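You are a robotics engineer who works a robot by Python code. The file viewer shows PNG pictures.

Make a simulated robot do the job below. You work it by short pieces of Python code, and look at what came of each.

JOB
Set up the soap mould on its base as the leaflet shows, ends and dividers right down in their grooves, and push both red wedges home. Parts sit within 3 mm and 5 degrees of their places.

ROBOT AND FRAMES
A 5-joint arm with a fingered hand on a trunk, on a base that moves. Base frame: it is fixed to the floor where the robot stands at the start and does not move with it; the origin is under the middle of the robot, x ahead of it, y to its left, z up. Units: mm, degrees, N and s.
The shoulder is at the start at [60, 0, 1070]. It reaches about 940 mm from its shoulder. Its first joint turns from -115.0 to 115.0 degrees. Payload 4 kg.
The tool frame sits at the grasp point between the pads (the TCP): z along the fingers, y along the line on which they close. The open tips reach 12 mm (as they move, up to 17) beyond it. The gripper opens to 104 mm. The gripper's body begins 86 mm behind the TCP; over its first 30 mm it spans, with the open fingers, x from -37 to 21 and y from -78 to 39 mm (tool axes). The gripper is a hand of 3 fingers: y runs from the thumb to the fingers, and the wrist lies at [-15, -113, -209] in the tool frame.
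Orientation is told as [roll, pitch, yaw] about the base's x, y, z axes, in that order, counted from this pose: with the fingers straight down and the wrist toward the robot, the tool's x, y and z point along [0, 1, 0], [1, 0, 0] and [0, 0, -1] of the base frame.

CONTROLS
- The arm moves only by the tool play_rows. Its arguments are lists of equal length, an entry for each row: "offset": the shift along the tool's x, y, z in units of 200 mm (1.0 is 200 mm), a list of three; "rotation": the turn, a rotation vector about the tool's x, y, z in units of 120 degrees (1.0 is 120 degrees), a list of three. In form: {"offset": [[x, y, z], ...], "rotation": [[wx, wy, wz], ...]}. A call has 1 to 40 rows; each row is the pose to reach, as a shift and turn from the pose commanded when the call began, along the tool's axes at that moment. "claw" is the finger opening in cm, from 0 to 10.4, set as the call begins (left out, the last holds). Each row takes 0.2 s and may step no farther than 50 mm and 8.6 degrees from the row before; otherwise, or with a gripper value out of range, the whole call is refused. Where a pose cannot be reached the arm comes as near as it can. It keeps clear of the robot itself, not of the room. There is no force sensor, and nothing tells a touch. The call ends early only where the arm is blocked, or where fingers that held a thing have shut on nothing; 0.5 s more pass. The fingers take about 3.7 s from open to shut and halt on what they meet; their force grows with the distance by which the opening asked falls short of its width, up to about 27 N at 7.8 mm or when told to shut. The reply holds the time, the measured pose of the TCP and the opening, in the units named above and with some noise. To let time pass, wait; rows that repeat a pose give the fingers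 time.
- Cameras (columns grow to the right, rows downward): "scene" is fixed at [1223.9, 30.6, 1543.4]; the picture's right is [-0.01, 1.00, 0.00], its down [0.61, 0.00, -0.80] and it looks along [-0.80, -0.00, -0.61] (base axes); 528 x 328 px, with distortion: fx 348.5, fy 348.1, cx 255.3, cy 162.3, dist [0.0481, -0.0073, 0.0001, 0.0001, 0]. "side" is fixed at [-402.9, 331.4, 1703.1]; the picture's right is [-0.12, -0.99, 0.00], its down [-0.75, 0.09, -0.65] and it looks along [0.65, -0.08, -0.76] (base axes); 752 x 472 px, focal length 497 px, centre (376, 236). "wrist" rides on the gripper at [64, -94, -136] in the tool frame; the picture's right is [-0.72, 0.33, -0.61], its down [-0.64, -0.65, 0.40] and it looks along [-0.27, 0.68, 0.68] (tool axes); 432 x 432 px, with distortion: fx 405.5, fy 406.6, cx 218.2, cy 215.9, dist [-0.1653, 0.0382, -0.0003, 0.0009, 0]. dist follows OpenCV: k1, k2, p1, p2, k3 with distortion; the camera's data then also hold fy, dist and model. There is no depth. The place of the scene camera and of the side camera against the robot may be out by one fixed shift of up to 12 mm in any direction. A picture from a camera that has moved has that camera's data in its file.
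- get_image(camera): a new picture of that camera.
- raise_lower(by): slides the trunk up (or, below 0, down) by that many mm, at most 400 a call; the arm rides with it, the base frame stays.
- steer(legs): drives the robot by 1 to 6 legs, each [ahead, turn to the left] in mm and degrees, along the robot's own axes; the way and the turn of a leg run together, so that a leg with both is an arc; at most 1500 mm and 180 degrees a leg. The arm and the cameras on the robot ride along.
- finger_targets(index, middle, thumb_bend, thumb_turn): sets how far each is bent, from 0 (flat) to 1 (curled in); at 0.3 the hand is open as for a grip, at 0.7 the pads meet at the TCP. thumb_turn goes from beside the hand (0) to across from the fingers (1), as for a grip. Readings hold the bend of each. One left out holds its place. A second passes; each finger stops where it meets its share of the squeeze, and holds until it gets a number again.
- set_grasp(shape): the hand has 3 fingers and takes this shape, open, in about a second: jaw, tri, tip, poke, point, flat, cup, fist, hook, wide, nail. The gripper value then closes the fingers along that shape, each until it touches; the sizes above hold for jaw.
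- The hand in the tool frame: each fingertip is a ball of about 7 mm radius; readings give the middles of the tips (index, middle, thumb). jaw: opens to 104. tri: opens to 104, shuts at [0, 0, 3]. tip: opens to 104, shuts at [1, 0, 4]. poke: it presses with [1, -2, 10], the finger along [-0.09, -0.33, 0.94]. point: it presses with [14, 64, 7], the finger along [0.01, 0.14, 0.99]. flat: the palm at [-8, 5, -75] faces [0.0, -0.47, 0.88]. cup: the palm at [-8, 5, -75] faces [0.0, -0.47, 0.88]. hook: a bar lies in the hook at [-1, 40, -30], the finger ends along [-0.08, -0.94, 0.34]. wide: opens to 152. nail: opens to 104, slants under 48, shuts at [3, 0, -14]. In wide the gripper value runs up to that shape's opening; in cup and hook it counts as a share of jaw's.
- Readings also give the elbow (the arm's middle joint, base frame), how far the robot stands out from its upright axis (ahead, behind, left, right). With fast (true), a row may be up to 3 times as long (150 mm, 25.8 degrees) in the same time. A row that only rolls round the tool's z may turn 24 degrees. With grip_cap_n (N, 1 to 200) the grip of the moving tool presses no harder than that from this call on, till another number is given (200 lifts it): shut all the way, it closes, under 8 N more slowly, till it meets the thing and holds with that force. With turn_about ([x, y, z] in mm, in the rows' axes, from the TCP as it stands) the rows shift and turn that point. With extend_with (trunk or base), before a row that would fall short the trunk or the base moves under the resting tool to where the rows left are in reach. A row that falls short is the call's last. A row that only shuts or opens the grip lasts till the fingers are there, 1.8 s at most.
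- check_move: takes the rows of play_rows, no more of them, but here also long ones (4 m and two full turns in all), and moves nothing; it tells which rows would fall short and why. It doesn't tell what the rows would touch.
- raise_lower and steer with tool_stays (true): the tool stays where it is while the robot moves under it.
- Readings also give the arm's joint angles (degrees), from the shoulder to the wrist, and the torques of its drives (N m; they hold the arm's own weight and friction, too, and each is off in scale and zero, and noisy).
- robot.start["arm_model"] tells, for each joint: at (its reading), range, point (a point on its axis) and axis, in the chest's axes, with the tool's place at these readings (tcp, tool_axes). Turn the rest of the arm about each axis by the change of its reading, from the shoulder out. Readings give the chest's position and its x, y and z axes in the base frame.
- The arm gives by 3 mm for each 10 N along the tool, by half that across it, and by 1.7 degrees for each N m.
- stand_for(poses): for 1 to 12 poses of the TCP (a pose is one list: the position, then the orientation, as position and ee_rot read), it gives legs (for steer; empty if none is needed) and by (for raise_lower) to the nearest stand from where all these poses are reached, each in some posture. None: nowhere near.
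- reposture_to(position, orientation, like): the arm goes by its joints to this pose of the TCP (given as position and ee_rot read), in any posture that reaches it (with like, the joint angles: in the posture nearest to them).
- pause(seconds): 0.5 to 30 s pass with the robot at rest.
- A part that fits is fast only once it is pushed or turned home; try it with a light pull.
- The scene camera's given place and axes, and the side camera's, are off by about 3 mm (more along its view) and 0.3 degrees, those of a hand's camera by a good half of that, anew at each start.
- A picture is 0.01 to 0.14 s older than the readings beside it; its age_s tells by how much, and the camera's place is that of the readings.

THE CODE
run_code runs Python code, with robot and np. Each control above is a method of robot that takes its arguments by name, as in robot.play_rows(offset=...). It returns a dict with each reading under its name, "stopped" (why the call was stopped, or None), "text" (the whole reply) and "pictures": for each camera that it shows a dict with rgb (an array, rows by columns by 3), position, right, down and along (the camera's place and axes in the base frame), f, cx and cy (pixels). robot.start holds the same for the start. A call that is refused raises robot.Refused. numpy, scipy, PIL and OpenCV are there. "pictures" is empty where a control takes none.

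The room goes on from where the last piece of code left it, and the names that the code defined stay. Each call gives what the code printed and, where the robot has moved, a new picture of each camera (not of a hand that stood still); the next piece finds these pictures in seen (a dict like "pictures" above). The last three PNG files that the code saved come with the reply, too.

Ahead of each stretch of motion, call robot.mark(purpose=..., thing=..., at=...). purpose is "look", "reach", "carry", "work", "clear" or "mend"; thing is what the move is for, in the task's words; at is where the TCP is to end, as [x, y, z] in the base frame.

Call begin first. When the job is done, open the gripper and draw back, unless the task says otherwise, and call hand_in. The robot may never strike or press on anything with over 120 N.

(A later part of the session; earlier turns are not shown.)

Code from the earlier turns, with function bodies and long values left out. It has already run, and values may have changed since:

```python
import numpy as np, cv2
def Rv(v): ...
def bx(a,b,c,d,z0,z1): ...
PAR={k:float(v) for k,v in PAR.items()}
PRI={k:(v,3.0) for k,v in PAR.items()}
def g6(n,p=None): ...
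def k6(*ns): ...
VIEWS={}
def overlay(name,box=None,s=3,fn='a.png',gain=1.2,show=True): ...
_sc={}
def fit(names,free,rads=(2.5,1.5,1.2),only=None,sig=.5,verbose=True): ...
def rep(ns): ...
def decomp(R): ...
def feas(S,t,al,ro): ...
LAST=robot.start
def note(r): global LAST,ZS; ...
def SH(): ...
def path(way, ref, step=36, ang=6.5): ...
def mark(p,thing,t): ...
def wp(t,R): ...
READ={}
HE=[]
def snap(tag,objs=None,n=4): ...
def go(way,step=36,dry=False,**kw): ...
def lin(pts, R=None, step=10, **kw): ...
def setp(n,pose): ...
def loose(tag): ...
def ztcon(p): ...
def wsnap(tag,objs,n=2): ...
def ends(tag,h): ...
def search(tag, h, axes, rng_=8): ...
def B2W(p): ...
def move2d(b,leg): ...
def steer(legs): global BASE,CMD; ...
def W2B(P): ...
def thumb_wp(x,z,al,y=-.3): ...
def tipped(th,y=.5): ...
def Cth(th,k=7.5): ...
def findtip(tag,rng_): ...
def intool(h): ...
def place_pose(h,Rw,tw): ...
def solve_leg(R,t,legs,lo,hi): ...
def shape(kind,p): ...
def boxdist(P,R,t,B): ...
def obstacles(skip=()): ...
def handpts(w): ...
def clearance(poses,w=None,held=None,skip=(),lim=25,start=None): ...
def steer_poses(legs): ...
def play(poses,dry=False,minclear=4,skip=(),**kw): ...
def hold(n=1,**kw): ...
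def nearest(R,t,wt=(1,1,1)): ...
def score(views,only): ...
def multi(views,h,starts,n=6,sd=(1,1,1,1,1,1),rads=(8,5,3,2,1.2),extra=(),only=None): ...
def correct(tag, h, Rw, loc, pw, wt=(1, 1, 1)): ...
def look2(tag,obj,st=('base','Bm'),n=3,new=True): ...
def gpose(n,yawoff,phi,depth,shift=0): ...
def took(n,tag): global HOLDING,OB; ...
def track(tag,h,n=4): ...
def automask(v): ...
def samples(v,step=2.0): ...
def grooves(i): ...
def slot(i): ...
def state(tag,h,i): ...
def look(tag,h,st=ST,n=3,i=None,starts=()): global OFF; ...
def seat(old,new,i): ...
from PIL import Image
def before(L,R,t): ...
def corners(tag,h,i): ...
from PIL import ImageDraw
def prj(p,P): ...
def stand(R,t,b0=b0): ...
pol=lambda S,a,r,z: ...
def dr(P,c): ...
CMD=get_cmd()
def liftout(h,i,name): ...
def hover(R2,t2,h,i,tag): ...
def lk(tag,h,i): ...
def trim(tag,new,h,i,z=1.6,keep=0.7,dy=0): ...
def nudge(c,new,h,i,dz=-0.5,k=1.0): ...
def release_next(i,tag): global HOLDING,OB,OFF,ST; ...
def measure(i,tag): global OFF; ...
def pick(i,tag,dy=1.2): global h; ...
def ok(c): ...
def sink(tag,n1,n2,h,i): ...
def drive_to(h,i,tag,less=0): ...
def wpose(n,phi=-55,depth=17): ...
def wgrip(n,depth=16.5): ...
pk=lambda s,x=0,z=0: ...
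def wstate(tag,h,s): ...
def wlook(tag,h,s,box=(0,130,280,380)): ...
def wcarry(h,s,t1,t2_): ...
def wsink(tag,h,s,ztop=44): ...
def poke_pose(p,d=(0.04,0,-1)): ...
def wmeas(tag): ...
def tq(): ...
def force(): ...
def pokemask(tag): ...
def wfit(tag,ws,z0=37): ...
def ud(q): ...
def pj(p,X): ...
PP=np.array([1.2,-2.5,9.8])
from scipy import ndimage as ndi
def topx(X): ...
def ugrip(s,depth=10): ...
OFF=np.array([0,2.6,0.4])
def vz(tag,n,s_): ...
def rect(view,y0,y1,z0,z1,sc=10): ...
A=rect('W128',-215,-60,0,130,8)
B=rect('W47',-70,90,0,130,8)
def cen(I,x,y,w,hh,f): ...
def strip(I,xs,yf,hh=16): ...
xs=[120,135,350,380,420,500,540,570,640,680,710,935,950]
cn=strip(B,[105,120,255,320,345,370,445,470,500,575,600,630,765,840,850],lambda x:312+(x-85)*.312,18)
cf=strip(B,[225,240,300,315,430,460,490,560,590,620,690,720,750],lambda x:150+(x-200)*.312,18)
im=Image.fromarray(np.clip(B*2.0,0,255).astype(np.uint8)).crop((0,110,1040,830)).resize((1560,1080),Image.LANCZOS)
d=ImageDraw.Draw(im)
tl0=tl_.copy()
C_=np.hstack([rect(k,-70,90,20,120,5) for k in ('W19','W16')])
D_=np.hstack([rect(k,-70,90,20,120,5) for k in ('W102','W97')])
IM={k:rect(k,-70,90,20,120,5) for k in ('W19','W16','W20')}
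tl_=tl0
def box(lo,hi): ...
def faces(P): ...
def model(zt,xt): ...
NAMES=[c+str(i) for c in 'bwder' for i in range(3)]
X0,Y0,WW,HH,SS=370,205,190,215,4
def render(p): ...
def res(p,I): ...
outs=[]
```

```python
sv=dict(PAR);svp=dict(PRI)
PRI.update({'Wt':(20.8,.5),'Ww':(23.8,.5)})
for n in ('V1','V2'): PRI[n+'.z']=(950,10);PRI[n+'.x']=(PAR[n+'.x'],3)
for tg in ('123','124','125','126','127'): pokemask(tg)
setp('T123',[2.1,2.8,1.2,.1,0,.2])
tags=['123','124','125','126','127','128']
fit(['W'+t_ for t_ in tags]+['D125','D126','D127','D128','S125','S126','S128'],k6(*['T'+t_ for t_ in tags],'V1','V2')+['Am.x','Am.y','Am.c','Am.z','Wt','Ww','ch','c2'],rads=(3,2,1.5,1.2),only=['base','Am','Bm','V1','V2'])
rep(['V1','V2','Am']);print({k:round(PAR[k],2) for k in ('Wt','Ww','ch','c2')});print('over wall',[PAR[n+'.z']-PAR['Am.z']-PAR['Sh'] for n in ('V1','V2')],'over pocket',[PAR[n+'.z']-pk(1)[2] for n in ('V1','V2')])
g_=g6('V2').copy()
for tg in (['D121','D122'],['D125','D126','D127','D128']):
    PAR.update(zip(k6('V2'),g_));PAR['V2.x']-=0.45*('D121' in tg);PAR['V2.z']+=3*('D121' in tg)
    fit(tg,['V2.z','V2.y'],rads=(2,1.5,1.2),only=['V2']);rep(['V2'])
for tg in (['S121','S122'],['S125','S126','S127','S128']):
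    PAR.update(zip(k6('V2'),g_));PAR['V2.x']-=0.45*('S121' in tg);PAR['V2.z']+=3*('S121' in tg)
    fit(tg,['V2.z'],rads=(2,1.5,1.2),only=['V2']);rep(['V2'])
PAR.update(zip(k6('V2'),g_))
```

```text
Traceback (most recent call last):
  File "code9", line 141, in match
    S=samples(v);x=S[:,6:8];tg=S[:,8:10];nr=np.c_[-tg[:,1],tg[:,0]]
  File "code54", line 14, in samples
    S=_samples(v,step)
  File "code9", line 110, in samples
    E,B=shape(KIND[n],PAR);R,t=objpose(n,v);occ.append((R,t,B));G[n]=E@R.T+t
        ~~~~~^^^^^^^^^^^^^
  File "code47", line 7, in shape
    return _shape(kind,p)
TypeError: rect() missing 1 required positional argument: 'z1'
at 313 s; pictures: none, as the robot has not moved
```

```python
import inspect
def rect(x0,x1,y0,y1): return [(x0,y0),(x1,y0),(x1,y1),(x0,y1)]
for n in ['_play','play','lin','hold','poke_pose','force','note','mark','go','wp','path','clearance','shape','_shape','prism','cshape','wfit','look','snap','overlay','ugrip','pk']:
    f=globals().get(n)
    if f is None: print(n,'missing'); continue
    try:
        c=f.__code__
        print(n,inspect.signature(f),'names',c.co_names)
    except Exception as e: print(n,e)
print(CMD)
try:
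    print({k:(PAR[k],sv[k]) for k in PAR if np.any(PAR[k]!=sv[k])})
    print({k:(PRI.get(k),svp.get(k)) for k in PRI if PRI.get(k)!=svp.get(k)})
except Exception as e: print(e)
```

```text
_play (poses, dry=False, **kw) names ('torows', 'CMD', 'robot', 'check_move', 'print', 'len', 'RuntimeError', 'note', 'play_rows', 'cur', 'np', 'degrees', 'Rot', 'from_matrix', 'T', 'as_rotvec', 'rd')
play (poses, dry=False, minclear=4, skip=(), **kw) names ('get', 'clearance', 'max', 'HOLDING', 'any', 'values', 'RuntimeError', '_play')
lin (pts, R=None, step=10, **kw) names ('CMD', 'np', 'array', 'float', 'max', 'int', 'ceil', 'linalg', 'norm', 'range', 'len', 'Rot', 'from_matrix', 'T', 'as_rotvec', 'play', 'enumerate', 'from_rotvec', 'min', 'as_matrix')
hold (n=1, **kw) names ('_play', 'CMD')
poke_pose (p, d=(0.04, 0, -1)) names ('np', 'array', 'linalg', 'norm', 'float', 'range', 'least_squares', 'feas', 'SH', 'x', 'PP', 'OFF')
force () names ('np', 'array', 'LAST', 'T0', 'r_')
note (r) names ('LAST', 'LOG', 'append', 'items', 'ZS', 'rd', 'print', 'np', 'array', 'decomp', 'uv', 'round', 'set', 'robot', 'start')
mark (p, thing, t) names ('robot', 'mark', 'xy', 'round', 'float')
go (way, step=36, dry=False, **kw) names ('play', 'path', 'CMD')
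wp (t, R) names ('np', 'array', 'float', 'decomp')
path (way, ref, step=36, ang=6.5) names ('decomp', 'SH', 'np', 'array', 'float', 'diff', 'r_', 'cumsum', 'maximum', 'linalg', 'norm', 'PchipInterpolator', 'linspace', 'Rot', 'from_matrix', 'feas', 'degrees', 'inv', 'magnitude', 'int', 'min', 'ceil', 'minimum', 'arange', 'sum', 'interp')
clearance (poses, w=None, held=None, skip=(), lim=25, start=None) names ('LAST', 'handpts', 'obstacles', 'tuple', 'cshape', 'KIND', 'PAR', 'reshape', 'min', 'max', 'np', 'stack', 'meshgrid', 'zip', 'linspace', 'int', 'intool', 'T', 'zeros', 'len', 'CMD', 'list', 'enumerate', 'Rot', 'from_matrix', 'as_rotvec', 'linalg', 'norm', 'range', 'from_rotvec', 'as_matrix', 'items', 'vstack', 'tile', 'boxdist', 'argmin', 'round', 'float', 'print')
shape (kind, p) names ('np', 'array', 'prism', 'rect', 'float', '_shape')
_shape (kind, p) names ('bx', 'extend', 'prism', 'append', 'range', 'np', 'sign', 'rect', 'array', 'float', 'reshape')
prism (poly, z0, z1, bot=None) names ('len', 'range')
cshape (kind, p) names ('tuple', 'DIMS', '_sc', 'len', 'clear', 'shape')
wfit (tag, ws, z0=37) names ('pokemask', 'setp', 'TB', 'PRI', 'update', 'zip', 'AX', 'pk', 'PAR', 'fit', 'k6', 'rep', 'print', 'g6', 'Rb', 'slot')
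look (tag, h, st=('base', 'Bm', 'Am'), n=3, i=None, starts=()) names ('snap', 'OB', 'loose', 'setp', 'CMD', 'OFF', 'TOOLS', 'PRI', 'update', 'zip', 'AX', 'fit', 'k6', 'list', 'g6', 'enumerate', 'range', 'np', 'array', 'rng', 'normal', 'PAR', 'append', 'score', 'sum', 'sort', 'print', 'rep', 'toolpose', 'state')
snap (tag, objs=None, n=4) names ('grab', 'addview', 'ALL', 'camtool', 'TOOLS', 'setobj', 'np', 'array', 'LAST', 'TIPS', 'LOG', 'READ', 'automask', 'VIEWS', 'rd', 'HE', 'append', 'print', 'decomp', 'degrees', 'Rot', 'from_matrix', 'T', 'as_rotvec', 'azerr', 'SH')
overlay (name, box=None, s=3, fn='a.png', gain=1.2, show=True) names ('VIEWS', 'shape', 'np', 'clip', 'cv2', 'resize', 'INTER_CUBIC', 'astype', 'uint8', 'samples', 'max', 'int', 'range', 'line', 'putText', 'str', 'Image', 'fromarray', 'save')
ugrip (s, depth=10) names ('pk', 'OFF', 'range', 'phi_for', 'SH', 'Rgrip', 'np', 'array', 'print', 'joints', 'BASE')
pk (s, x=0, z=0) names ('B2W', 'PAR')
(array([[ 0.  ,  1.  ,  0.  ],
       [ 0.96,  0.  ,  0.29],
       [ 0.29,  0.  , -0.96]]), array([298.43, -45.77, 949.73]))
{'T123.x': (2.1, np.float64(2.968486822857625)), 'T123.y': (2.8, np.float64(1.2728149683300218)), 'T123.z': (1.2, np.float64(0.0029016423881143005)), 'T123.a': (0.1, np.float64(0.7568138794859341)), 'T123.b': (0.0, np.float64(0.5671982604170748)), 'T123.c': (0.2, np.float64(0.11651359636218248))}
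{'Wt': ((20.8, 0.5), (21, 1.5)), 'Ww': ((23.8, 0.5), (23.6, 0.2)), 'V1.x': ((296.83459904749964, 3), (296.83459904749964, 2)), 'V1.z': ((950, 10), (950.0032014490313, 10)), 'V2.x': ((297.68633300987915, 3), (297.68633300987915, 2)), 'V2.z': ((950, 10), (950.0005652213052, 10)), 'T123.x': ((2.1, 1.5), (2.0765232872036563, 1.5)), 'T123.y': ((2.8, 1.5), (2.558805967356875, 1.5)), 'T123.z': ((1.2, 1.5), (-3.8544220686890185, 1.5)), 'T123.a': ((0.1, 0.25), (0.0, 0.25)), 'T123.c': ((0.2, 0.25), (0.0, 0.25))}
at 313 s; pictures: none, as the robot has not moved
```

```python
PAR.update(sv); PRI.update(svp)
print(type(bx), [ (n,type(globals().get(n)).__name__) for n in ['cur','rd','uv','xy','SH','feas','decomp','torows','handpts','obstacles','intool','boxdist','setp','fit','k6','g6','rep','Rb','slot','AX','TB','loose','score','state','toolpose','T0','r_','rng','grab','samples']])
_sc.clear()
snap('131')
print([k for k in VIEWS if '131' in k])
print(OFF, force())
```

```text
<class 'function'> [('cur', 'function'), ('rd', 'function'), ('uv', 'function'), ('xy', 'function'), ('SH', 'function'), ('feas', 'function'), ('decomp', 'function'), ('torows', 'function'), ('handpts', 'function'), ('obstacles', 'function'), ('intool', 'function'), ('boxdist', 'function'), ('setp', 'function'), ('fit', 'function'), ('k6', 'function'), ('g6', 'function'), ('rep', 'function'), ('Rb', 'ndarray'), ('slot', 'function'), ('AX', 'list'), ('TB', 'ndarray'), ('loose', 'function'), ('score', 'function'), ('state', 'function'), ('toolpose', 'function'), ('T0', 'ndarray'), ('r_', 'float64'), ('rng', 'Generator'), ('grab', 'function'), ('samples', 'function')]
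tcp by camera [296.96 -43.76 950.17] [20.87 -2.99 26.35] reading-camera [ 1.65 -1.85  0.13] [-0.07  0.03  0.19] azerr 0.14156237223926382
['W131', 'S131', 'D131']
[ 0.5   2.08 -0.37] (np.float64(-0.6072371950520393), np.float64(1.9473684210526316))
at 313 s; pictures: none, as the robot has not moved
```

```python
overlay('W131',None,2,'a.png',1.2)
Image.fromarray(robot.get_image(camera='wrist')['pictures']['wrist']['rgb']).resize((1000,1000),Image.BICUBIC).save('b.png')
print(LAST.keys())
for k in ['position','ee_rot','claw','opening','tips','torques']:
    if k in LAST: print(k,LAST[k])
```

```text
dict_keys(['stopped', 'text', 'time', 'position', 'ee_rot', 'grip_width', 'shape', 'bend', 'fingertips', 'joint angles', 'joint torques', 'elbow', "joints allow a turn about the tool's z of", 'trunk travel left (down, up)', 'robot x, y, heading', 'stands out', 'chest position', 'chest axes', 'pictures'])
position [243.4, 178.9, 950.3]
ee_rot [16.5, 0.1, 45.3]
at 313 s; pictures: a.png, b.png
```

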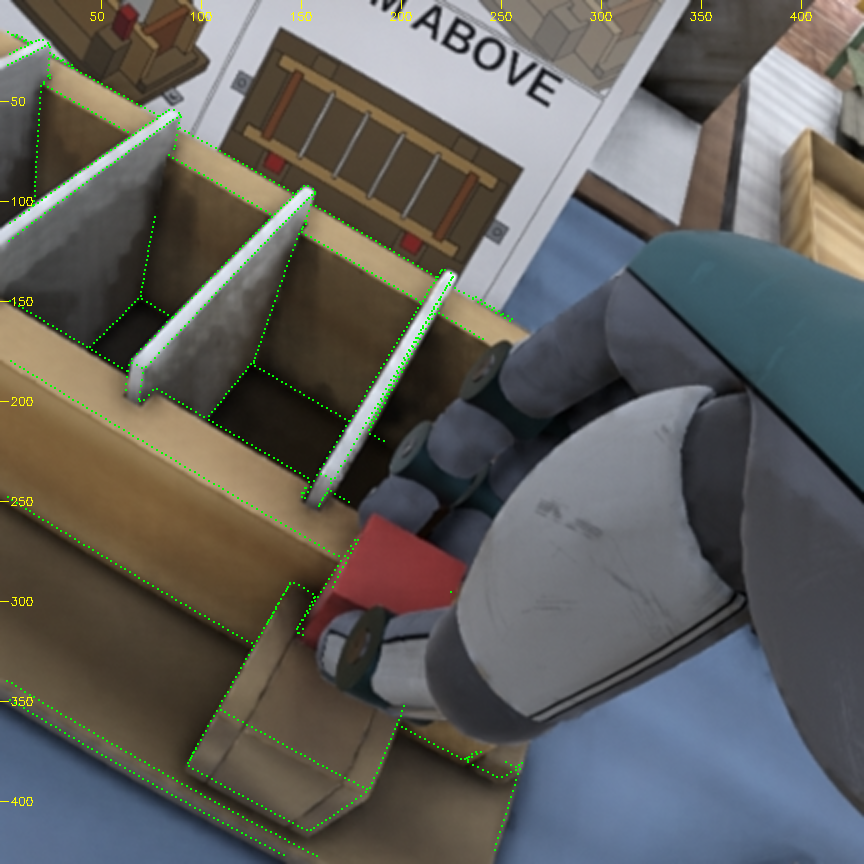

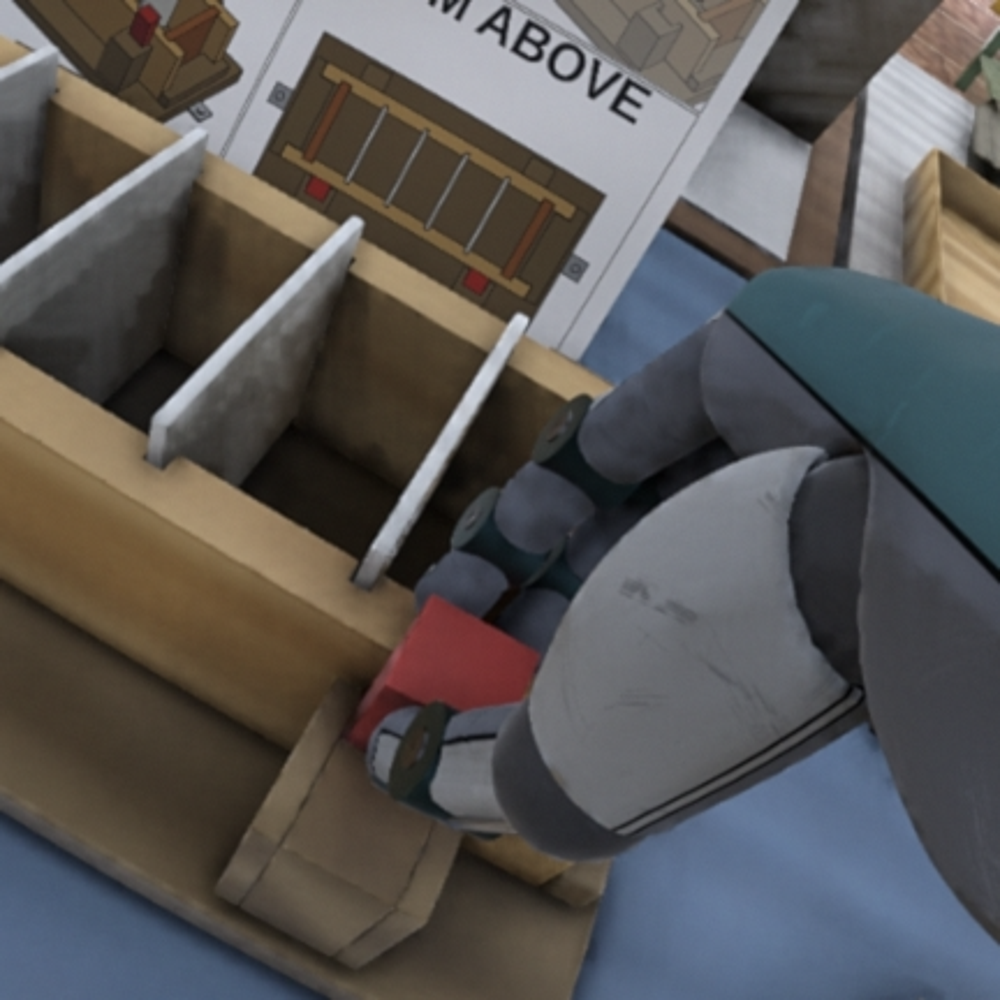

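```python
t0=CMD[1].copy()
mark('mend','right red wedge',t0+[0.3,0,-5.5])
lin([t0+[0.3,0,-5.5]],step=2,minclear=None)
print(force())
snap('132')
Image.fromarray(robot.get_image(camera='wrist')['pictures']['wrist']['rgb']).resize((1000,1000),Image.BICUBIC).save('b.png')
```

```text
clearance (mm,row of 3) {'hand-base': (19.8, 3), 'hand-Am': (1.4, 3), 'hand-E0': (6.1, 3), 'hand-P1': (10.7, 3), 'hand-V1': (-1.8, 1)}
t=313.8 stopped: None tcp [298.05 -47.02 944.3 ] az/al/roll [20.89 -2.93 26.26] w 18.5 base [-206.55 -332.84] 103.1 chest [-204.57 -333.12 1170.2 ]
   tips [[6.1, 15.2, 3.9], [-10.8, 15.9, 2.3], [0.1, -16.3, 3.0]] q [82.3, 34.3, 0.0, 115.6, 0.0, -10.0, 26.2] tq [0.66, -15.91, 1.11, -3.93, 0.04, -0.53, 0.04]
{"joints allow a turn about the tool's z of": [0.0, 0.0]}
   actual-cmd [-1.31  1.37  1.26] [-0.12  0.08  0.13] read-cmd [-0.69 -1.26  0.07]
(np.float64(1.071595050091837), np.float64(2.4736842105263155))
tcp by camera [297.42 -44.4  945.49] [20.76 -2.93 26.18] reading-camera [ 0.62 -2.62 -1.19] [0.05 0.02 0.07] azerr 0.1932581382382068
at 314 s; pictures: scene, wrist, side, b.png
```

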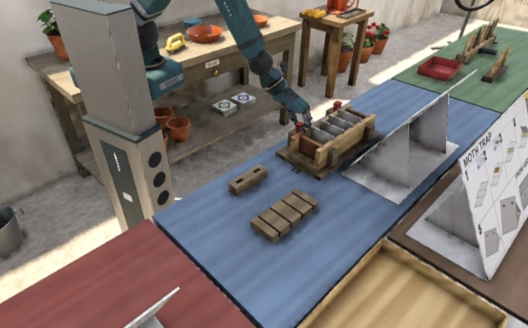

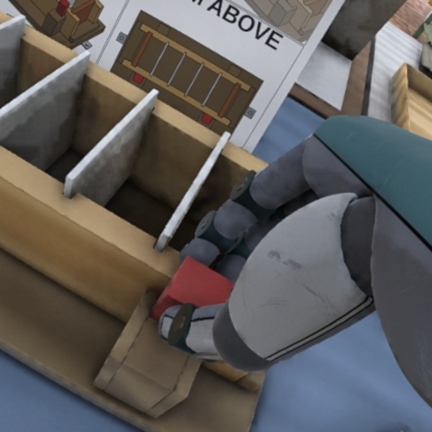

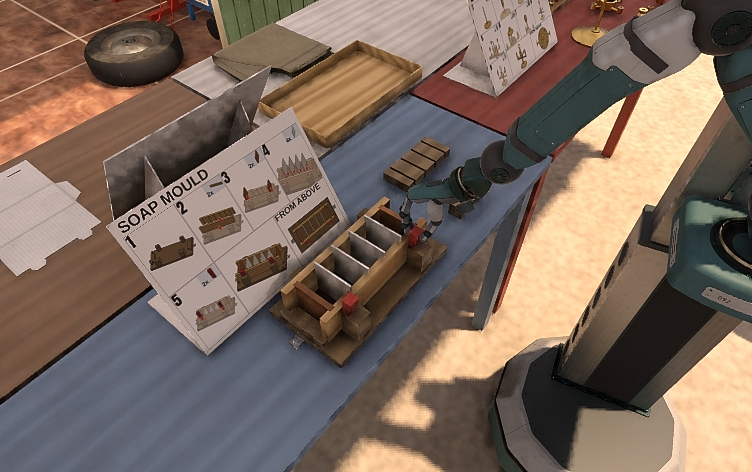

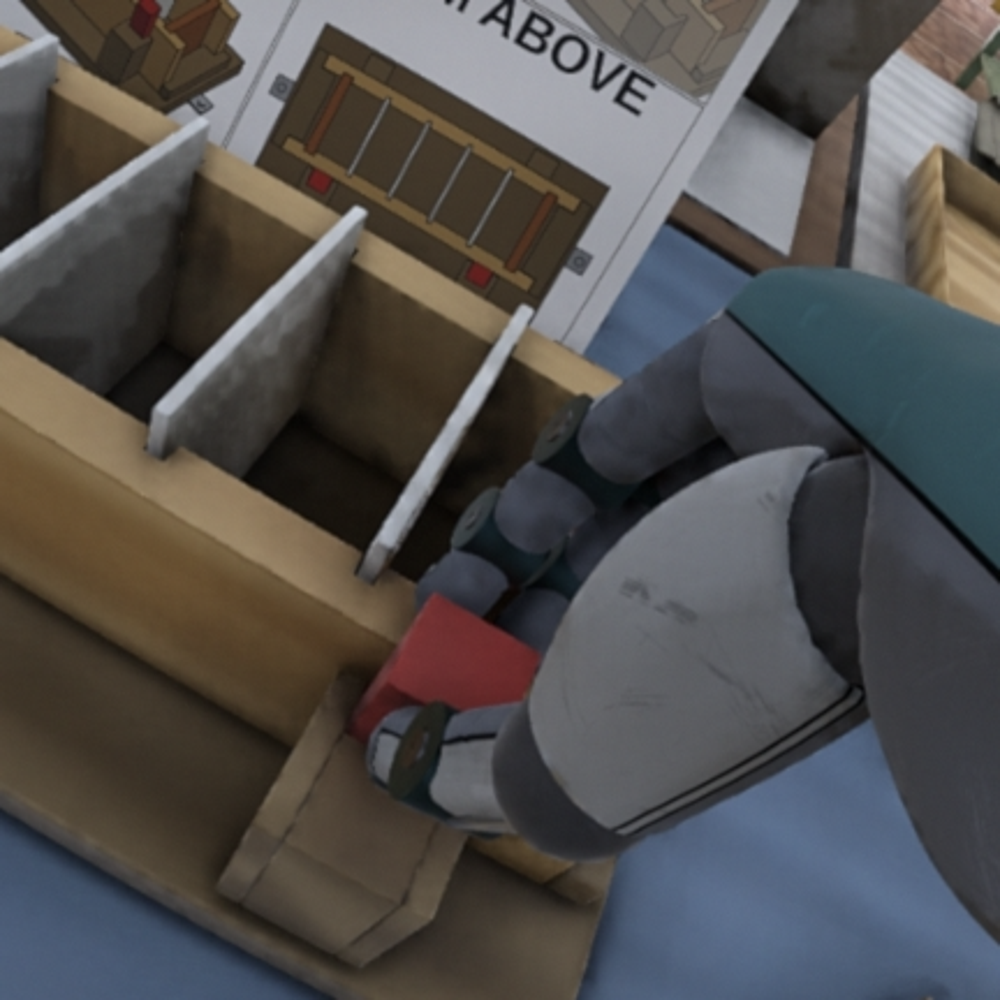

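```python
t0=CMD[1].copy()
mark('clear','right red wedge',t0+[0,0,43])
hold(claw=3.1)
print(LAST['grip_width'])
if LAST['grip_width']>26:
    lin([t0+[0,0,43]],step=12,minclear=None,grip_cap_n=200)
    snap('133')
Image.fromarray(robot.get_image(camera='wrist')['pictures']['wrist']['rgb']).resize((1000,1000),Image.BICUBIC).save('b.png')
```

```text
t=314.9 stopped: None tcp [298.54 -46.1  944.1 ] az/al/roll [20.99 -2.93 26.26] w 31.0 base [-206.55 -332.84] 103.1 chest [-204.5  -333.05 1170.1 ]
   tips [[5.8, 23.2, 4.3], [-10.5, 23.4, 2.9], [-0.2, -23.6, 2.5]] q [82.3, 34.4, 0.0, 115.7, 0.0, -10.1, 26.2] tq [0.77, -17.29, 0.78, -4.86, -0.01, -0.69, 0.19]
{"joints allow a turn about the tool's z of": [0.0, 0.0]}
   actual-cmd [-1.    1.17 -0.12] [-0.13  0.01  0.11] read-cmd [-0.19 -0.34 -0.13]
31.0
clearance (mm,row of 4) {'hand-Am': (6.8, 1), 'hand-E0': (10.2, 1), 'hand-P1': (11.6, 1), 'hand-V1': (4.1, 1)}
t=316.0 stopped: None tcp [299.11 -46.1  987.4 ] az/al/roll [20.89 -2.93 26.26] w 31.3 base [-206.55 -332.84] 103.1 chest [-204.57 -333.12 1170.1 ]
   tips [[5.8, 23.2, 4.3], [-10.5, 23.4, 2.9], [-0.2, -23.6, 2.5]] q [82.3, 28.7, 0.0, 115.8, 0.0, -4.5, 26.1] tq [0.92, -16.79, 0.88, -4.74, -0.01, -0.78, 0.06]
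{"joints allow a turn about the tool's z of": [0.0, 0.0]}
   actual-cmd [-1.8  -0.01  0.19] [-0.14  0.07  0.06] read-cmd [ 0.37 -0.34  0.17]
tcp by camera [296.94 -45.78 987.42] [20.66 -2.93 26.13] reading-camera [ 2.17 -0.33 -0.02] [0.08 0.03 0.14] azerr 0.1789775739413244
at 316 s; pictures: scene, wrist, side, b.png
```

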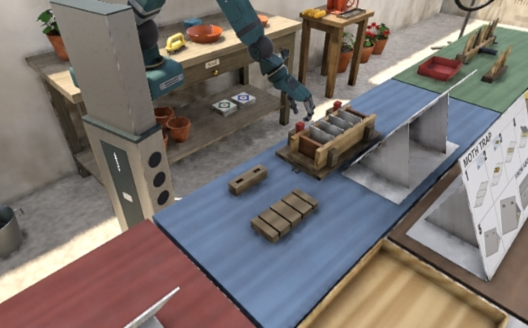

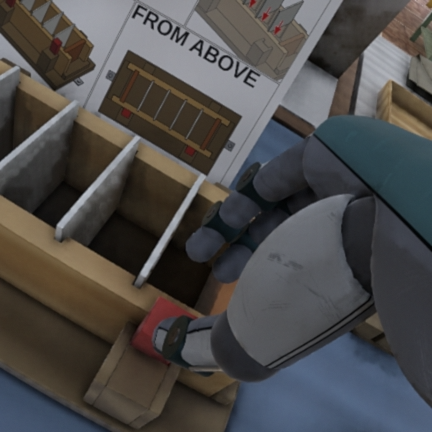

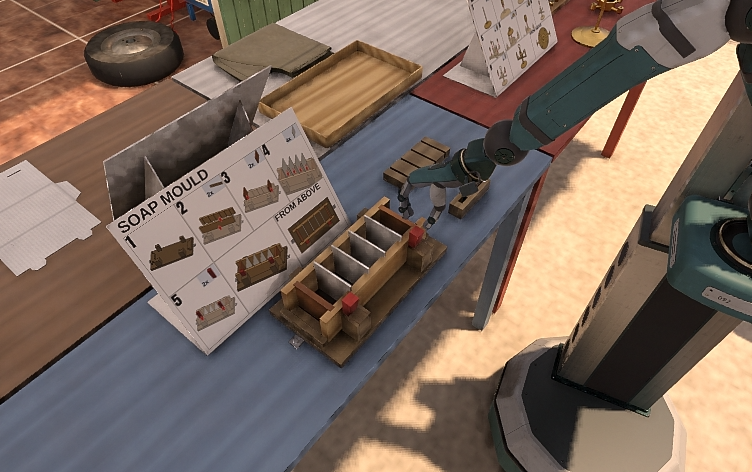

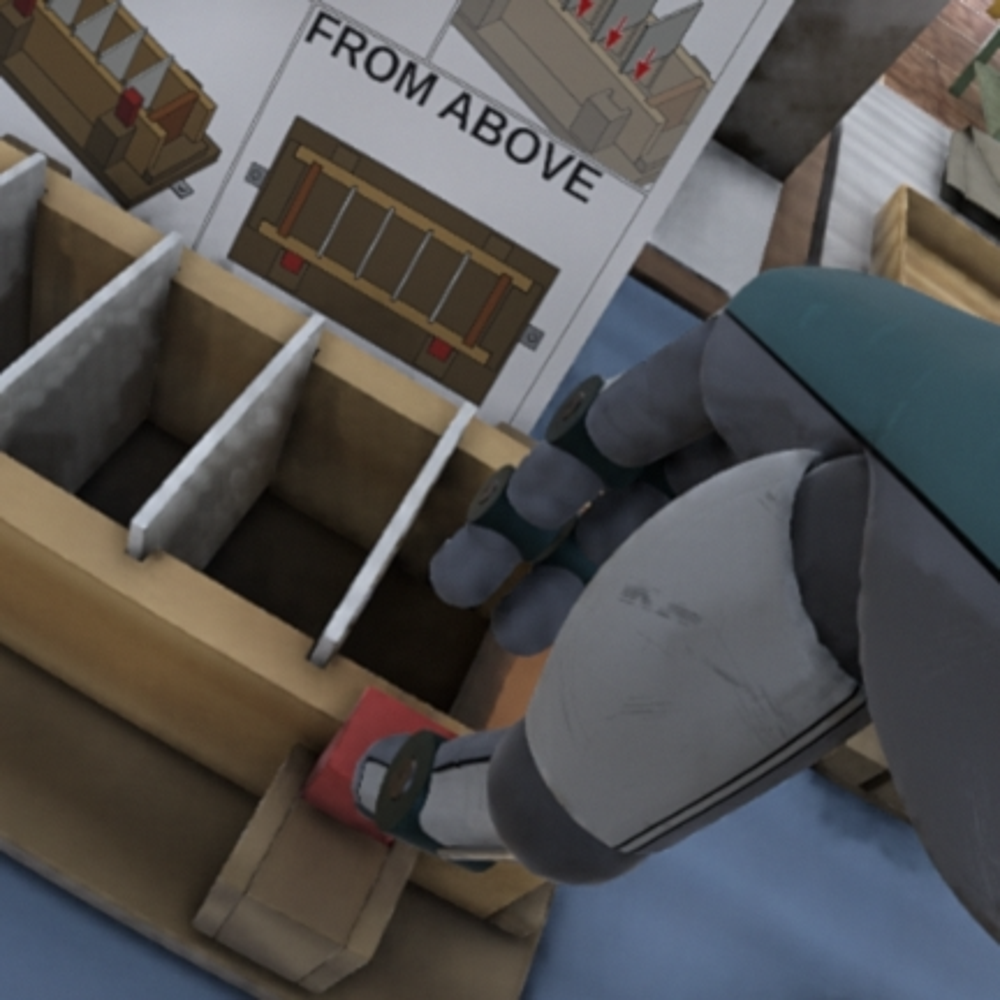

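```python
OFF=np.array([0.3,3.9,1.2])
Rq,tq2=poke_pose(pk(-1,4.3,44)+np.array([0,-0.5,0]))
print(tq2,decomp(Rq), pk(-1,4.3,44), tq2+Rq@PP)
OFF=np.array([0.,0,0])
Rq0,tq0=poke_pose(pk(-1,4.3,44)+np.array([0,-0.5,0]))
print(tq0,decomp(Rq0))
print(CMD[1],decomp(CMD[0]))
print(HE[-14:])
```

```text
[295.57 -50.76 965.41] (np.float64(21.478732509554614), np.float64(-21.626536587661214), np.float64(5.188533262494037)) [296.43 -44.08 956.7 ] [296.13 -48.48 955.5 ]
[295.88 -46.86 966.62] (np.float64(21.83822336856137), np.float64(-21.621106305377538), np.float64(5.172516612000184))
[298.73 -45.77 987.23] (np.float64(20.722001148032014), np.float64(-3.0488361971737916), np.float64(26.298530311013028))
[(array([[-0.52, -0.05,  0.86],
       [-0.1 ,  1.  , -0.  ],
       [-0.85, -0.09, -0.52]]), array([296.49, 160.3 , 942.7 ]), array([[-0.51, -0.05,  0.86],
       [-0.1 ,  1.  ,  0.  ],
       [-0.85, -0.08, -0.52]]), array([296.73, 160.62, 941.47])), (array([[-0.59,  0.76,  0.26],
       [ 0.8 ,  0.53,  0.27],
       [ 0.06,  0.36, -0.93]]), array([ 298.33,  159.03, 1007.  ]), array([[-0.59,  0.77,  0.26],
       [ 0.81,  0.53,  0.26],
       [ 0.06,  0.36, -0.93]]), array([ 298.19,  160.24, 1008.84])), (array([[-0.59,  0.76,  0.26],
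       [ 0.81,  0.53,  0.26],
       [ 0.06,  0.36, -0.93]]), array([ 298.19,  159.03, 1007.  ]), array([[-0.59,  0.77,  0.26],
       [ 0.81,  0.53,  0.26],
       [ 0.06,  0.36, -0.93]]), array([ 298.14,  160.21, 1008.88])), (array([[-0.59,  0.76,  0.26],
       [ 0.8 ,  0.53,  0.27],
       [ 0.07,  0.37, -0.93]]), array([293.24, 155.49, 958.1 ]), array([[-0.59,  0.77,  0.26],
       [ 0.81,  0.53,  0.27],
       [ 0.07,  0.37, -0.93]]), array([292.89, 156.1 , 958.46])), (array([[-0.59,  0.76,  0.27],
       [ 0.81,  0.52,  0.28],
       [ 0.07,  0.38, -0.92]]), array([293.17, 155.7 , 957.9 ]), array([[-0.59,  0.76,  0.27],
       [ 0.81,  0.52,  0.27],
       [ 0.07,  0.38, -0.92]]), array([292.59, 155.1 , 957.97])), (array([[-0.32,  0.89,  0.32],
       [ 0.94,  0.27,  0.19],
       [ 0.08,  0.36, -0.93]]), array([294.51, -51.69, 965.1 ]), array([[-0.32,  0.89,  0.32],
       [ 0.94,  0.27,  0.19],
       [ 0.08,  0.36, -0.93]]), array([293.9 , -50.15, 966.6 ])), (array([[-0.32,  0.88,  0.34],
       [ 0.94,  0.27,  0.19],
       [ 0.08,  0.38, -0.92]]), array([295.43, -49.64, 958.  ]), array([[-0.32,  0.89,  0.34],
       [ 0.94,  0.27,  0.19],
       [ 0.08,  0.38, -0.92]]), array([294.3 , -50.72, 958.98])), (array([[-0.33,  0.88,  0.35],
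       [ 0.94,  0.27,  0.2 ],
       [ 0.08,  0.39, -0.92]]), array([296.14, -49.64, 958.3 ]), array([[-0.32,  0.88,  0.35],
       [ 0.94,  0.27,  0.2 ],
       [ 0.08,  0.39, -0.92]]), array([293.66, -48.98, 958.54])), (array([[-0.  ,  1.  , -0.  ],
       [ 0.96,  0.  ,  0.28],
       [ 0.28,  0.  , -0.96]]), array([298.05, -47.02, 984.3 ]), array([[-0.  ,  1.  , -0.  ],
       [ 0.96,  0.  ,  0.28],
       [ 0.28, -0.  , -0.96]]), array([296.81, -46.55, 984.97])), (array([[-0.  ,  1.  , -0.  ],
       [ 0.96,  0.01,  0.28],
       [ 0.28, -0.  , -0.96]]), array([297.83, -47.38, 947.2 ]), array([[-0.  ,  1.  , -0.  ],
       [ 0.96,  0.  ,  0.28],
       [ 0.28, -0.  , -0.96]]), array([296.76, -43.93, 946.4 ])), (array([[-0.  ,  1.  , -0.  ],
       [ 0.96,  0.01,  0.28],
       [ 0.28, -0.  , -0.96]]), array([298.61, -45.61, 950.3 ]), array([[-0.  ,  1.  , -0.  ],
       [ 0.96,  0.  ,  0.29],
       [ 0.29, -0.  , -0.96]]), array([296.96, -43.76, 950.17])), (array([[-0.  ,  1.  , -0.  ],
       [ 0.96,  0.01,  0.28],
       [ 0.28, -0.  , -0.96]]), array([298.61, -45.61, 950.3 ]), array([[-0.  ,  1.  , -0.  ],
       [ 0.96,  0.  ,  0.29],
       [ 0.29, -0.  , -0.96]]), array([296.96, -43.76, 950.17])), (array([[-0.  ,  1.  , -0.  ],
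       [ 0.96,  0.  ,  0.28],
       [ 0.28, -0.  , -0.96]]), array([298.05, -47.02, 944.3 ]), array([[-0.  ,  1.  , -0.  ],
       [ 0.96,  0.  ,  0.28],
       [ 0.28, -0.  , -0.96]]), array([297.42, -44.4 , 945.49])), (array([[-0.  ,  1.  , -0.  ],
       [ 0.96,  0.  ,  0.28],
       [ 0.28, -0.  , -0.96]]), array([299.11, -46.1 , 987.4 ]), array([[-0.  ,  1.  , -0.  ],
       [ 0.96,  0.  ,  0.28],
       [ 0.28, -0.  , -0.96]]), array([296.94, -45.78, 987.42]))]
at 316 s; pictures: none, as the robot has not moved
```

```python
OFF=np.array([-1.0,0.3,0.6])
Rq,tq2=poke_pose(pk(-1,4.3,44)+np.array([0,-0.3,0]))
mark('reach','right red wedge',tq2)
note(robot.set_grasp(shape='poke'))
go([wp(tq2,Rq)],minclear=None)
snap('134')
Rt,tt=HE[-1][2],HE[-1][3]
print('tip',tt+Rt@PP,'target',pk(-1,4.3,37))
wfit('134',['V1'],37)
overlay('W134',None,2,'a.png',1.2)
```

```text
t=317.6 stopped: None tcp [299.11 -45.96 987.2 ] az/al/roll [20.99 -2.93 26.26] w 0.0 base [-206.55 -332.84] 103.1 chest [-204.5  -333.05 1170.1 ]
   tips [[2.0, 2.7, 4.2], [-8.9, -3.7, -44.7], [12.6, 1.2, -37.0]] q [82.3, 28.7, 0.0, 115.8, 0.0, -4.5, 26.1] tq [0.52, -16.65, 1.35, -5.84, 0.01, -0.63, 0.13]
clearance (mm,row of 7) {'hand-V1': (2.9, 7)}
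t=319.5 stopped: None tcp [296.07 -46.74 966.2 ] az/al/roll [ 21.99 -21.67   5.23] w 0.0 base [-206.55 -332.84] 103.1 chest [-204.57 -332.98 1170.1 ]
   tips [[2.4, 0.2, 3.3], [-8.9, -3.6, -46.9], [5.5, -3.2, -41.6]] q [81.2, 33.1, 0.0, 125.9, 0.0, -37.7, 5.3] tq [1.04, -16.6, 1.71, -4.27, -0.06, -0.95, 0.19]
{"joints allow a turn about the tool's z of": [0.0, 0.0]}
   actual-cmd [-1.19  1.8  -0.19] [ 0.19 -0.   -0.04] read-cmd [-0.81  0.22  0.19]
tcp by camera [295.69 -45.16 965.83] [ 21.86 -21.7    5.38] reading-camera [ 0.38 -1.58  0.37] [-0.13 -0.03  0.21] azerr 0.20567575440466612
tip [296.24 -42.85 955.92] target [296.43 -44.08 949.7 ]
{'W134': (429, 0.19)}
{'W134': (707, 0.18), 'S134': (240, 0.17), 'D134': (694, 0.17)}
T134 [ 1.59  1.36  0.28  0.06 -0.2   0.3 ]
Am [316.14  60.17 858.59  -0.01  -0.11  -0.27]
Bm [415.59  59.76 858.67   0.     0.01 179.69]
V1 [ 3.68  0.31 38.38] [-0.22 -4.29  0.02]
slot lengths 95.72580304260936 95.90841789447198
at 320 s; pictures: scene, wrist, side, a.png
```

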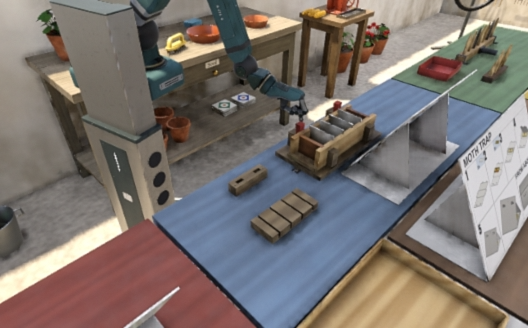

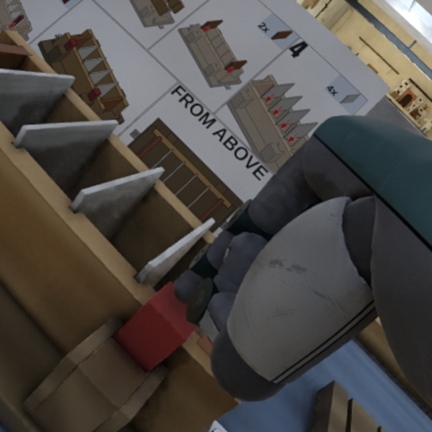

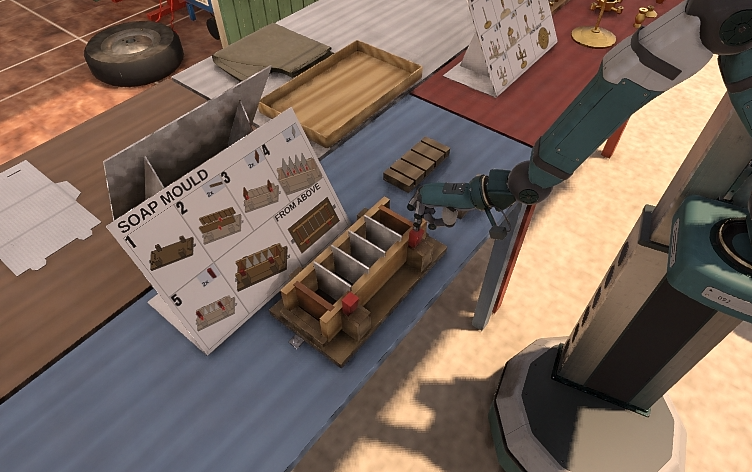

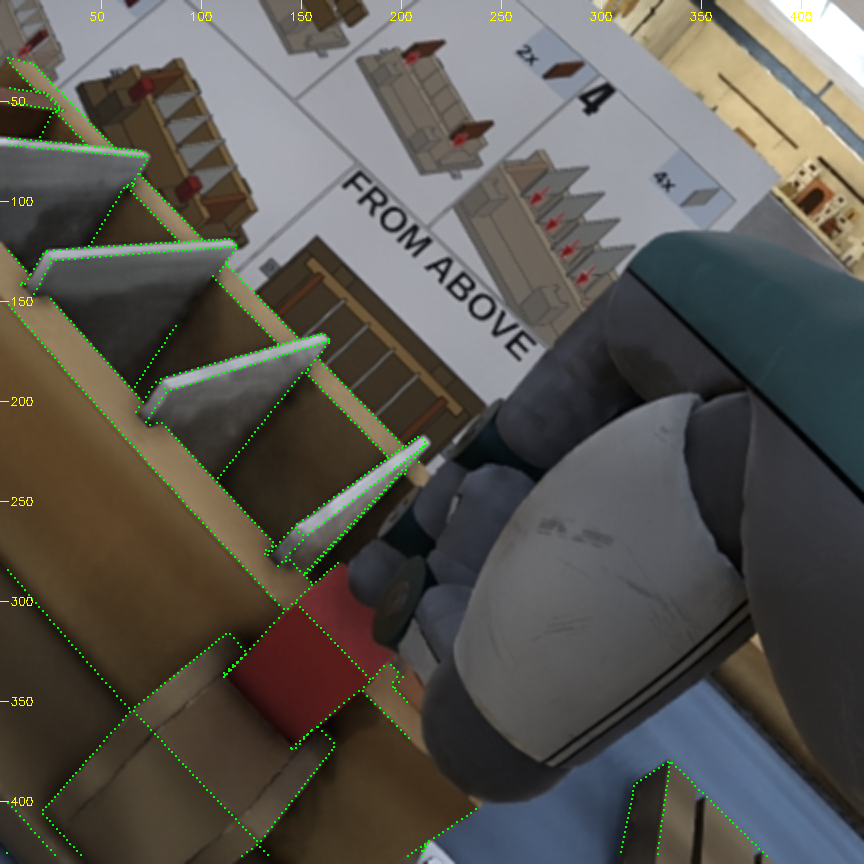

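```python
tp_=tq2+np.array([1,-0.5,-19])
mark('work','right red wedge',tp_)
lin([tp_],step=3,minclear=None)
print(force())
snap('135')
wfit('135',['V1'],37)
```

```text
clearance (mm,row of 7) {'hand-base': (20.8, 7), 'hand-Am': (9.4, 7), 'hand-E0': (13.9, 7), 'hand-P1': (15.5, 7), 'hand-V1': (-12.9, 6)}
t=321.2 stopped: None tcp [295.5  -45.89 958.1 ] az/al/roll [ 21.92 -22.69   5.35] w 0.0 base [-206.62 -332.76] 103.1 chest [-206.9  -334.89 1170.5 ]
   tips [[1.6, -0.4, 3.0], [-8.9, -3.6, -46.9], [5.5, -3.2, -41.6]] q [81.2, 35.0, 0.0, 125.6, 0.0, -40.1, 5.4] tq [2.7, -4.08, 1.13, 3.33, -0.01, 2.89, -0.33]
{"joints allow a turn about the tool's z of": [0.0, 0.0]}
   actual-cmd [-3.54  2.39 12.18] [ 0.67 -0.86 -0.12] read-cmd [-2.38  1.57 11.09]
(np.float64(22.199877454402507), np.float64(20.473684210526315))
tcp by camera [294.34 -45.07 959.2 ] [ 21.85 -22.67   5.53] reading-camera [ 1.16 -0.83 -1.1 ] [-0.13 -0.08  0.16] azerr 0.291190862103349
{'W135': (416, 0.16)}
{'W135': (696, 0.15), 'S135': (243, 0.16), 'D135': (694, 0.16)}
T135 [ 3.44  1.5  -0.41  0.03 -0.14  0.28]
Am [316.16  60.36 858.59  -0.01  -0.07  -0.27]
Bm [415.61  59.76 858.67   0.     0.01 179.62]
V1 [ 3.63  0.61 38.5 ] [-0.02 -4.34  0.09]
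slot lengths 95.50523122284889 96.02721779763819
at 321 s; pictures: scene, wrist, side
```

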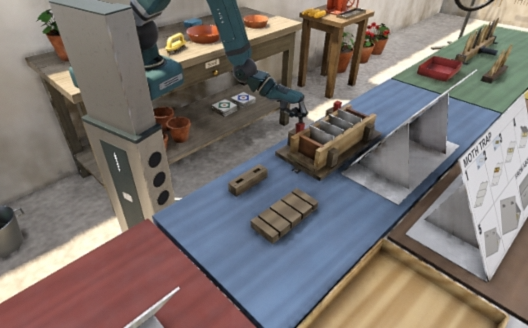

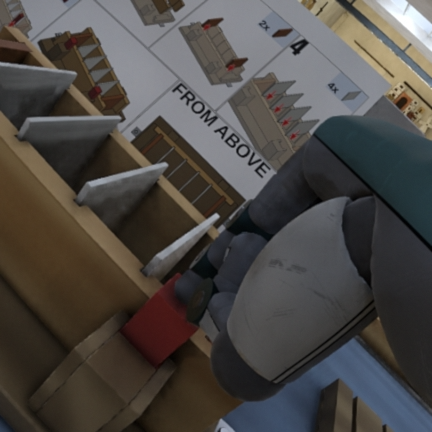

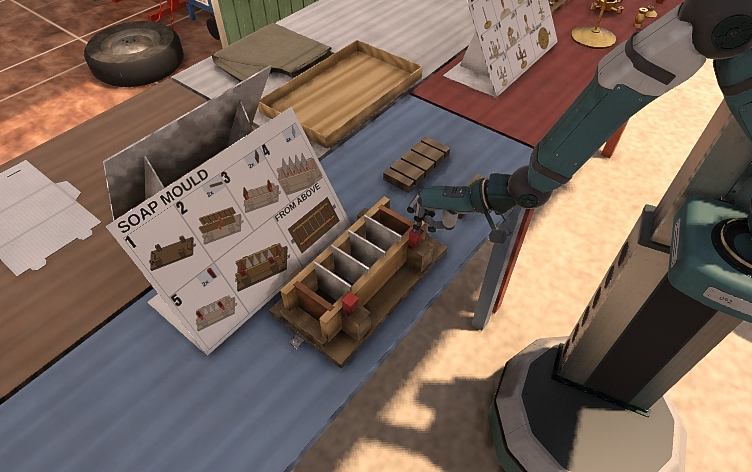

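```python
print([k for k in VIEWS if k[0]=='W'][-16:])
for tg in ['124','125','126','127','128']:
    if 'W'+tg in VIEWS: print(tg, READ[tg][1] if tg in READ else None)
print({k:PAR[k] for k in PAR if k.startswith('W') and '.' not in k})
```

```text
['W120', 'W121', 'W122', 'W123', 'W124', 'W125', 'W126', 'W127', 'W128', 'W129', 'W130', 'W131', 'W132', 'W133', 'W134', 'W135']
124 None
125 None
126 None
127 None
128 None
{'Wt': np.float64(20.588880800255907), 'Ww': np.float64(23.580890324338277), 'Wh': np.float64(90.677709900621), 'Wa': 6.8, 'Wb': 6.8}
at 321 s; pictures: none, as the robot has not moved
```

```python
for tg in ['125','126','127','134','135']:
    print('==',tg)
    try: wfit(tg,['V1','V2'],37)
    except Exception as e: print(e)
print(VIEWS['W135'].keys() if isinstance(VIEWS['W135'],dict) else type(VIEWS['W135']))
```

```text
== 125
{'W125': (397, 0.17)}
{'W125': (711, 0.16), 'S125': (239, 0.17), 'D125': (709, 0.15)}
T125 [ 2.28  2.12 -0.56  0.1  -0.2   0.26]
Am [316.11  60.29 858.59  -0.01  -0.27  -0.25]
Bm [415.59  59.76 858.67   0.     0.01 179.68]
V1 [ 3.3  -0.04 38.64] [-0.03 -4.6   0.  ]
V2 [ 4.49  0.03 37.94] [-0.05 -4.32 -0.19]
slot lengths 95.89046906022499 96.18350727531632
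== 126
{'W126': (421, 0.17)}
{'W126': (709, 0.17), 'S126': (246, 0.16), 'D126': (715, 0.17)}
T126 [ 2.47  2.79 -0.34  0.06  0.04  0.2 ]
Am [316.14  60.08 858.59  -0.01  -0.02  -0.33]
Bm [415.62  59.76 858.67   0.     0.01 179.66]
V1 [ 3.52 -0.22 38.59] [-0.13 -4.42  0.12]
V2 [ 4.35  0.07 38.06] [-0.1  -4.27 -0.2 ]
slot lengths 95.71903065653018 95.76040583051115
== 127
{'W127': (417, 0.18)}
{'W127': (695, 0.18), 'S127': (244, 0.15), 'D127': (713, 0.17)}
T127 [ 3.78  1.16  0.45  0.09 -0.23  0.16]
Am [316.11  60.21 858.59  -0.01  -0.04  -0.32]
Bm [415.59  59.76 858.67   0.     0.01 179.64]
V1 [ 3.53 -0.18 38.59] [-0.02 -4.41  0.14]
V2 [ 4.36  0.06 38.14] [-0.09 -4.28 -0.2 ]
slot lengths 95.67464323513315 95.84688608156007
== 134
{'W134': (404, 0.18)}
{'W134': (706, 0.17), 'S134': (243, 0.17), 'D134': (711, 0.17)}
T134 [ 1.61  1.36  0.27  0.07 -0.2   0.31]
Am [316.15  60.16 858.59  -0.01  -0.11  -0.27]
Bm [415.6   59.76 858.67   0.     0.01 179.69]
V1 [ 3.71  0.3  38.35] [-0.2  -4.29  0.04]
V2 [ 4.3   0.07 38.21] [-0.09 -4.28 -0.2 ]
slot lengths 95.72686687428819 95.9120301100438
== 135
{'W135': (417, 0.15)}
{'W135': (698, 0.15), 'S135': (243, 0.16), 'D135': (712, 0.16)}
T135 [ 3.44  1.5  -0.41  0.03 -0.14  0.28]
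Am [316.16  60.37 858.59  -0.01  -0.07  -0.26]
Bm [415.61  59.76 858.67   0.     0.01 179.61]
V1 [ 3.62  0.62 38.52] [-0.03 -4.34  0.1 ]
V2 [ 4.48  0.02 37.9 ] [-0.09 -4.28 -0.19]
slot lengths 95.47712650470075 96.0590291182171
dict_keys(['cam', 'img', 'K', 'd', 'p', 'R', 'objs', 'mask', 'name', 'tool', 'mask2'])
at 321 s; pictures: none, as the robot has not moved
```

```python
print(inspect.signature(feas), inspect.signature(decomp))
tf=np.array([245.,-55,1100])
way=[wp(tq2+[0,0,12],Rq)]
print(way)
w2=list(wp(tf,Rq)); print(w2)
```

```text
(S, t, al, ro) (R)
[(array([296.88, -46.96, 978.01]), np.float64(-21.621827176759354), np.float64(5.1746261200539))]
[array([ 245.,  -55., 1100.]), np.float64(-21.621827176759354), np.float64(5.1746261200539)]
at 321 s; pictures: none, as the robot has not moved
```

```python
cp=np.array([64,-94,-136.]); cr=np.array([-0.72,0.33,-0.61]); cd=np.array([-0.64,-0.65,0.40]); ca=np.array([-0.27,0.68,0.68])
ptsv={'V1':pk(-1,4,38),'V2':pk(1,4,38),'E0n':np.array([320,-62,928]),'E0f':np.array([410,-62,928]),'E5n':np.array([320,182,928]),'E5f':np.array([410,182,928])}
for tf_,al_,ro_ in [([245,-55,1100],-5,15),([260,-80,1100],-5,15),([270,-80,1100],0,25),([280,-90,1090],0,25),([250,-110,1080],-5,25),([260,-110,1080],0,15),([250,-100,1100],5,15)]:
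    tf_=np.array(tf_,float); R_=feas(SH(),tf_,al_,ro_)
    out={}
    for k_,P_ in ptsv.items():
        q_=R_.T@(P_-tf_)-cp
        out[k_]=(int(218+405*(q_@cr)/(q_@ca)),int(216+406*(q_@cd)/(q_@ca)))
    print(tf_,al_,ro_,out)
```

```text
[ 245.  -55. 1100.] -5 15 {'V1': (132, 324), 'V2': (-71, 143), 'E0n': (155, 328), 'E0f': (204, 266), 'E5n': (-61, 137), 'E5f': (23, 105)}
[ 260.  -80. 1100.] -5 15 {'V1': (91, 316), 'V2': (-139, 132), 'E0n': (118, 319), 'E0f': (171, 253), 'E5n': (-124, 127), 'E5f': (-27, 91)}
[ 270.  -80. 1100.] 0 25 {'V1': (100, 318), 'V2': (-167, 173), 'E0n': (130, 313), 'E0f': (173, 235), 'E5n': (-151, 160), 'E5f': (-60, 101)}
[ 280.  -90. 1090.] 0 25 {'V1': (82, 320), 'V2': (-211, 171), 'E0n': (114, 314), 'E0f': (160, 231), 'E5n': (-191, 158), 'E5f': (-91, 94)}
[ 250. -110. 1080.] -5 25 {'V1': (73, 285), 'V2': (-218, 145), 'E0n': (105, 285), 'E0f': (147, 211), 'E5n': (-199, 139), 'E5f': (-100, 85)}
[ 260. -110. 1080.] 0 15 {'V1': (67, 264), 'V2': (-196, 68), 'E0n': (99, 268), 'E0f': (156, 201), 'E5n': (-175, 64), 'E5f': (-66, 26)}
[ 250. -100. 1100.] 5 15 {'V1': (91, 256), 'V2': (-139, 70), 'E0n': (120, 259), 'E0f': (175, 195), 'E5n': (-123, 62), 'E5f': (-28, 23)}
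at 321 s; pictures: none, as the robot has not moved
```

```python
best=[]
for u_ in (170,200,230,260):
  for v_ in (-60,-30,0,30):
    for z_ in (1080,1110,1140):
      for al_ in (-15,-5,5,15,25):
        for ro_ in (-15,-5,5,15):
          tf_=np.array([u_,v_,z_],float); R_=feas(SH(),tf_,al_,ro_)
          o={}
          for k_,P_ in ptsv.items():
            q_=R_.T@(P_-tf_)-cp
            o[k_]=(int(218+405*(q_@cr)/(q_@ca)),int(216+406*(q_@cd)/(q_@ca)))
          a_=np.array(list(o.values()))
          if a_.min()>15 and a_.max()<410 and o['V1'][0]<200:
            cost=np.linalg.norm(tf_-tq2)+2*abs(al_+21)+1*abs(ro_-5)
            best.append((cost,tf_,al_,ro_,o))
best.sort(key=lambda e:e[0])
for b_ in best[:10]: print(b_)
```

```text
(np.float64(162.55175098741893), array([ 200.,  -30., 1080.]), -15, 5, {'V1': (176, 344), 'V2': (28, 146), 'E0n': (189, 359), 'E0f': (235, 313), 'E5n': (29, 147), 'E5f': (98, 141)})
(np.float64(165.2405340402469), array([ 230.,  -30., 1080.]), -15, -15, {'V1': (113, 359), 'V2': (38, 105), 'E0n': (122, 381), 'E0f': (186, 349), 'E5n': (40, 108), 'E5f': (111, 129)})
(np.float64(170.6766266266696), array([ 260.,    0., 1080.]), -5, -5, {'V1': (139, 395), 'V2': (27, 129), 'E0n': (156, 406), 'E0f': (226, 354), 'E5n': (36, 126), 'E5f': (121, 126)})
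(np.float64(172.16126525386315), array([ 200.,  -60., 1080.]), -15, -5, {'V1': (138, 309), 'V2': (20, 95), 'E0n': (149, 328), 'E0f': (201, 295), 'E5n': (22, 99), 'E5f': (92, 108)})
(np.float64(172.25143155799492), array([ 230.,    0., 1080.]), -5, 5, {'V1': (191, 370), 'V2': (47, 145), 'E0n': (206, 379), 'E0f': (261, 324), 'E5n': (52, 141), 'E5f': (128, 128)})
(np.float64(172.55175098741893), array([ 200.,  -30., 1080.]), -15, -5, {'V1': (159, 349), 'V2': (50, 130), 'E0n': (169, 367), 'E0f': (221, 331), 'E5n': (50, 132), 'E5f': (117, 139)})
(np.float64(172.99690118876015), array([ 260.,  -30., 1080.]), -5, -15, {'V1': (104, 345), 'V2': (34, 72), 'E0n': (119, 363), 'E0f': (195, 329), 'E5n': (42, 74), 'E5f': (125, 93)})
(np.float64(175.2405340402469), array([ 230.,  -30., 1080.]), -5, -5, {'V1': (153, 334), 'V2': (43, 95), 'E0n': (167, 349), 'E0f': (229, 308), 'E5n': (49, 95), 'E5f': (126, 99)})
(np.float64(180.6766266266696), array([ 260.,    0., 1080.]), -5, -15, {'V1': (114, 393), 'V2': (53, 112), 'E0n': (127, 409), 'E0f': (205, 370), 'E5n': (61, 111), 'E5f': (141, 128)})
(np.float64(180.6766266266696), array([ 260.,    0., 1080.]), 5, 5, {'V1': (177, 362), 'V2': (29, 120), 'E0n': (197, 366), 'E0f': (261, 307), 'E5n': (39, 111), 'E5f': (127, 91)})
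at 321 s; pictures: none, as the robot has not moved
```

```python
tf=np.array([205.,-30,1085])
way=[(tq2+[0,0,0],-21.6,5.2),(tq2+[-2,0,25],-21,5),(tf,-12,0)]
poses=path(way,CMD)
go(way,dry=True,minclear=None)
for R_,t_ in poses: print(t_,np.round(decomp(R_),1))
```

```text
clearance (mm,row of 8) {'hand-Am': (14.4, 1), 'hand-E0': (18.3, 1), 'hand-P1': (17.1, 1), 'hand-V1': (-12.4, 1)}
8 rows; every row is in reach
fingertips at the last pose, as now bent (base frame): [[164.0, 125.0, 1082.0], [171.0, 108.0, 1130.0], [157.0, 114.0, 1124.0]]
[297.4  -47.1  957.08] [ 21.8 -21.6   5.2]
[296.18 -46.96 977.19] [ 21.8 -21.4   5.2]
[ 291.03  -46.57 1006.87] [ 22.1 -20.3   4.7]
[ 276.8   -44.14 1033.3 ] [ 22.9 -18.6   3.9]
[ 256.2   -40.17 1054.97] [ 24.3 -16.6   2.7]
[ 231.75  -35.33 1072.02] [ 26.  -14.4   1.4]
[ 214.11  -31.82 1081.09] [ 27.3 -12.8   0.5]
[ 205.  -30. 1085.] [ 28. -12.   0.]
at 321 s; pictures: scene, wrist, side
```

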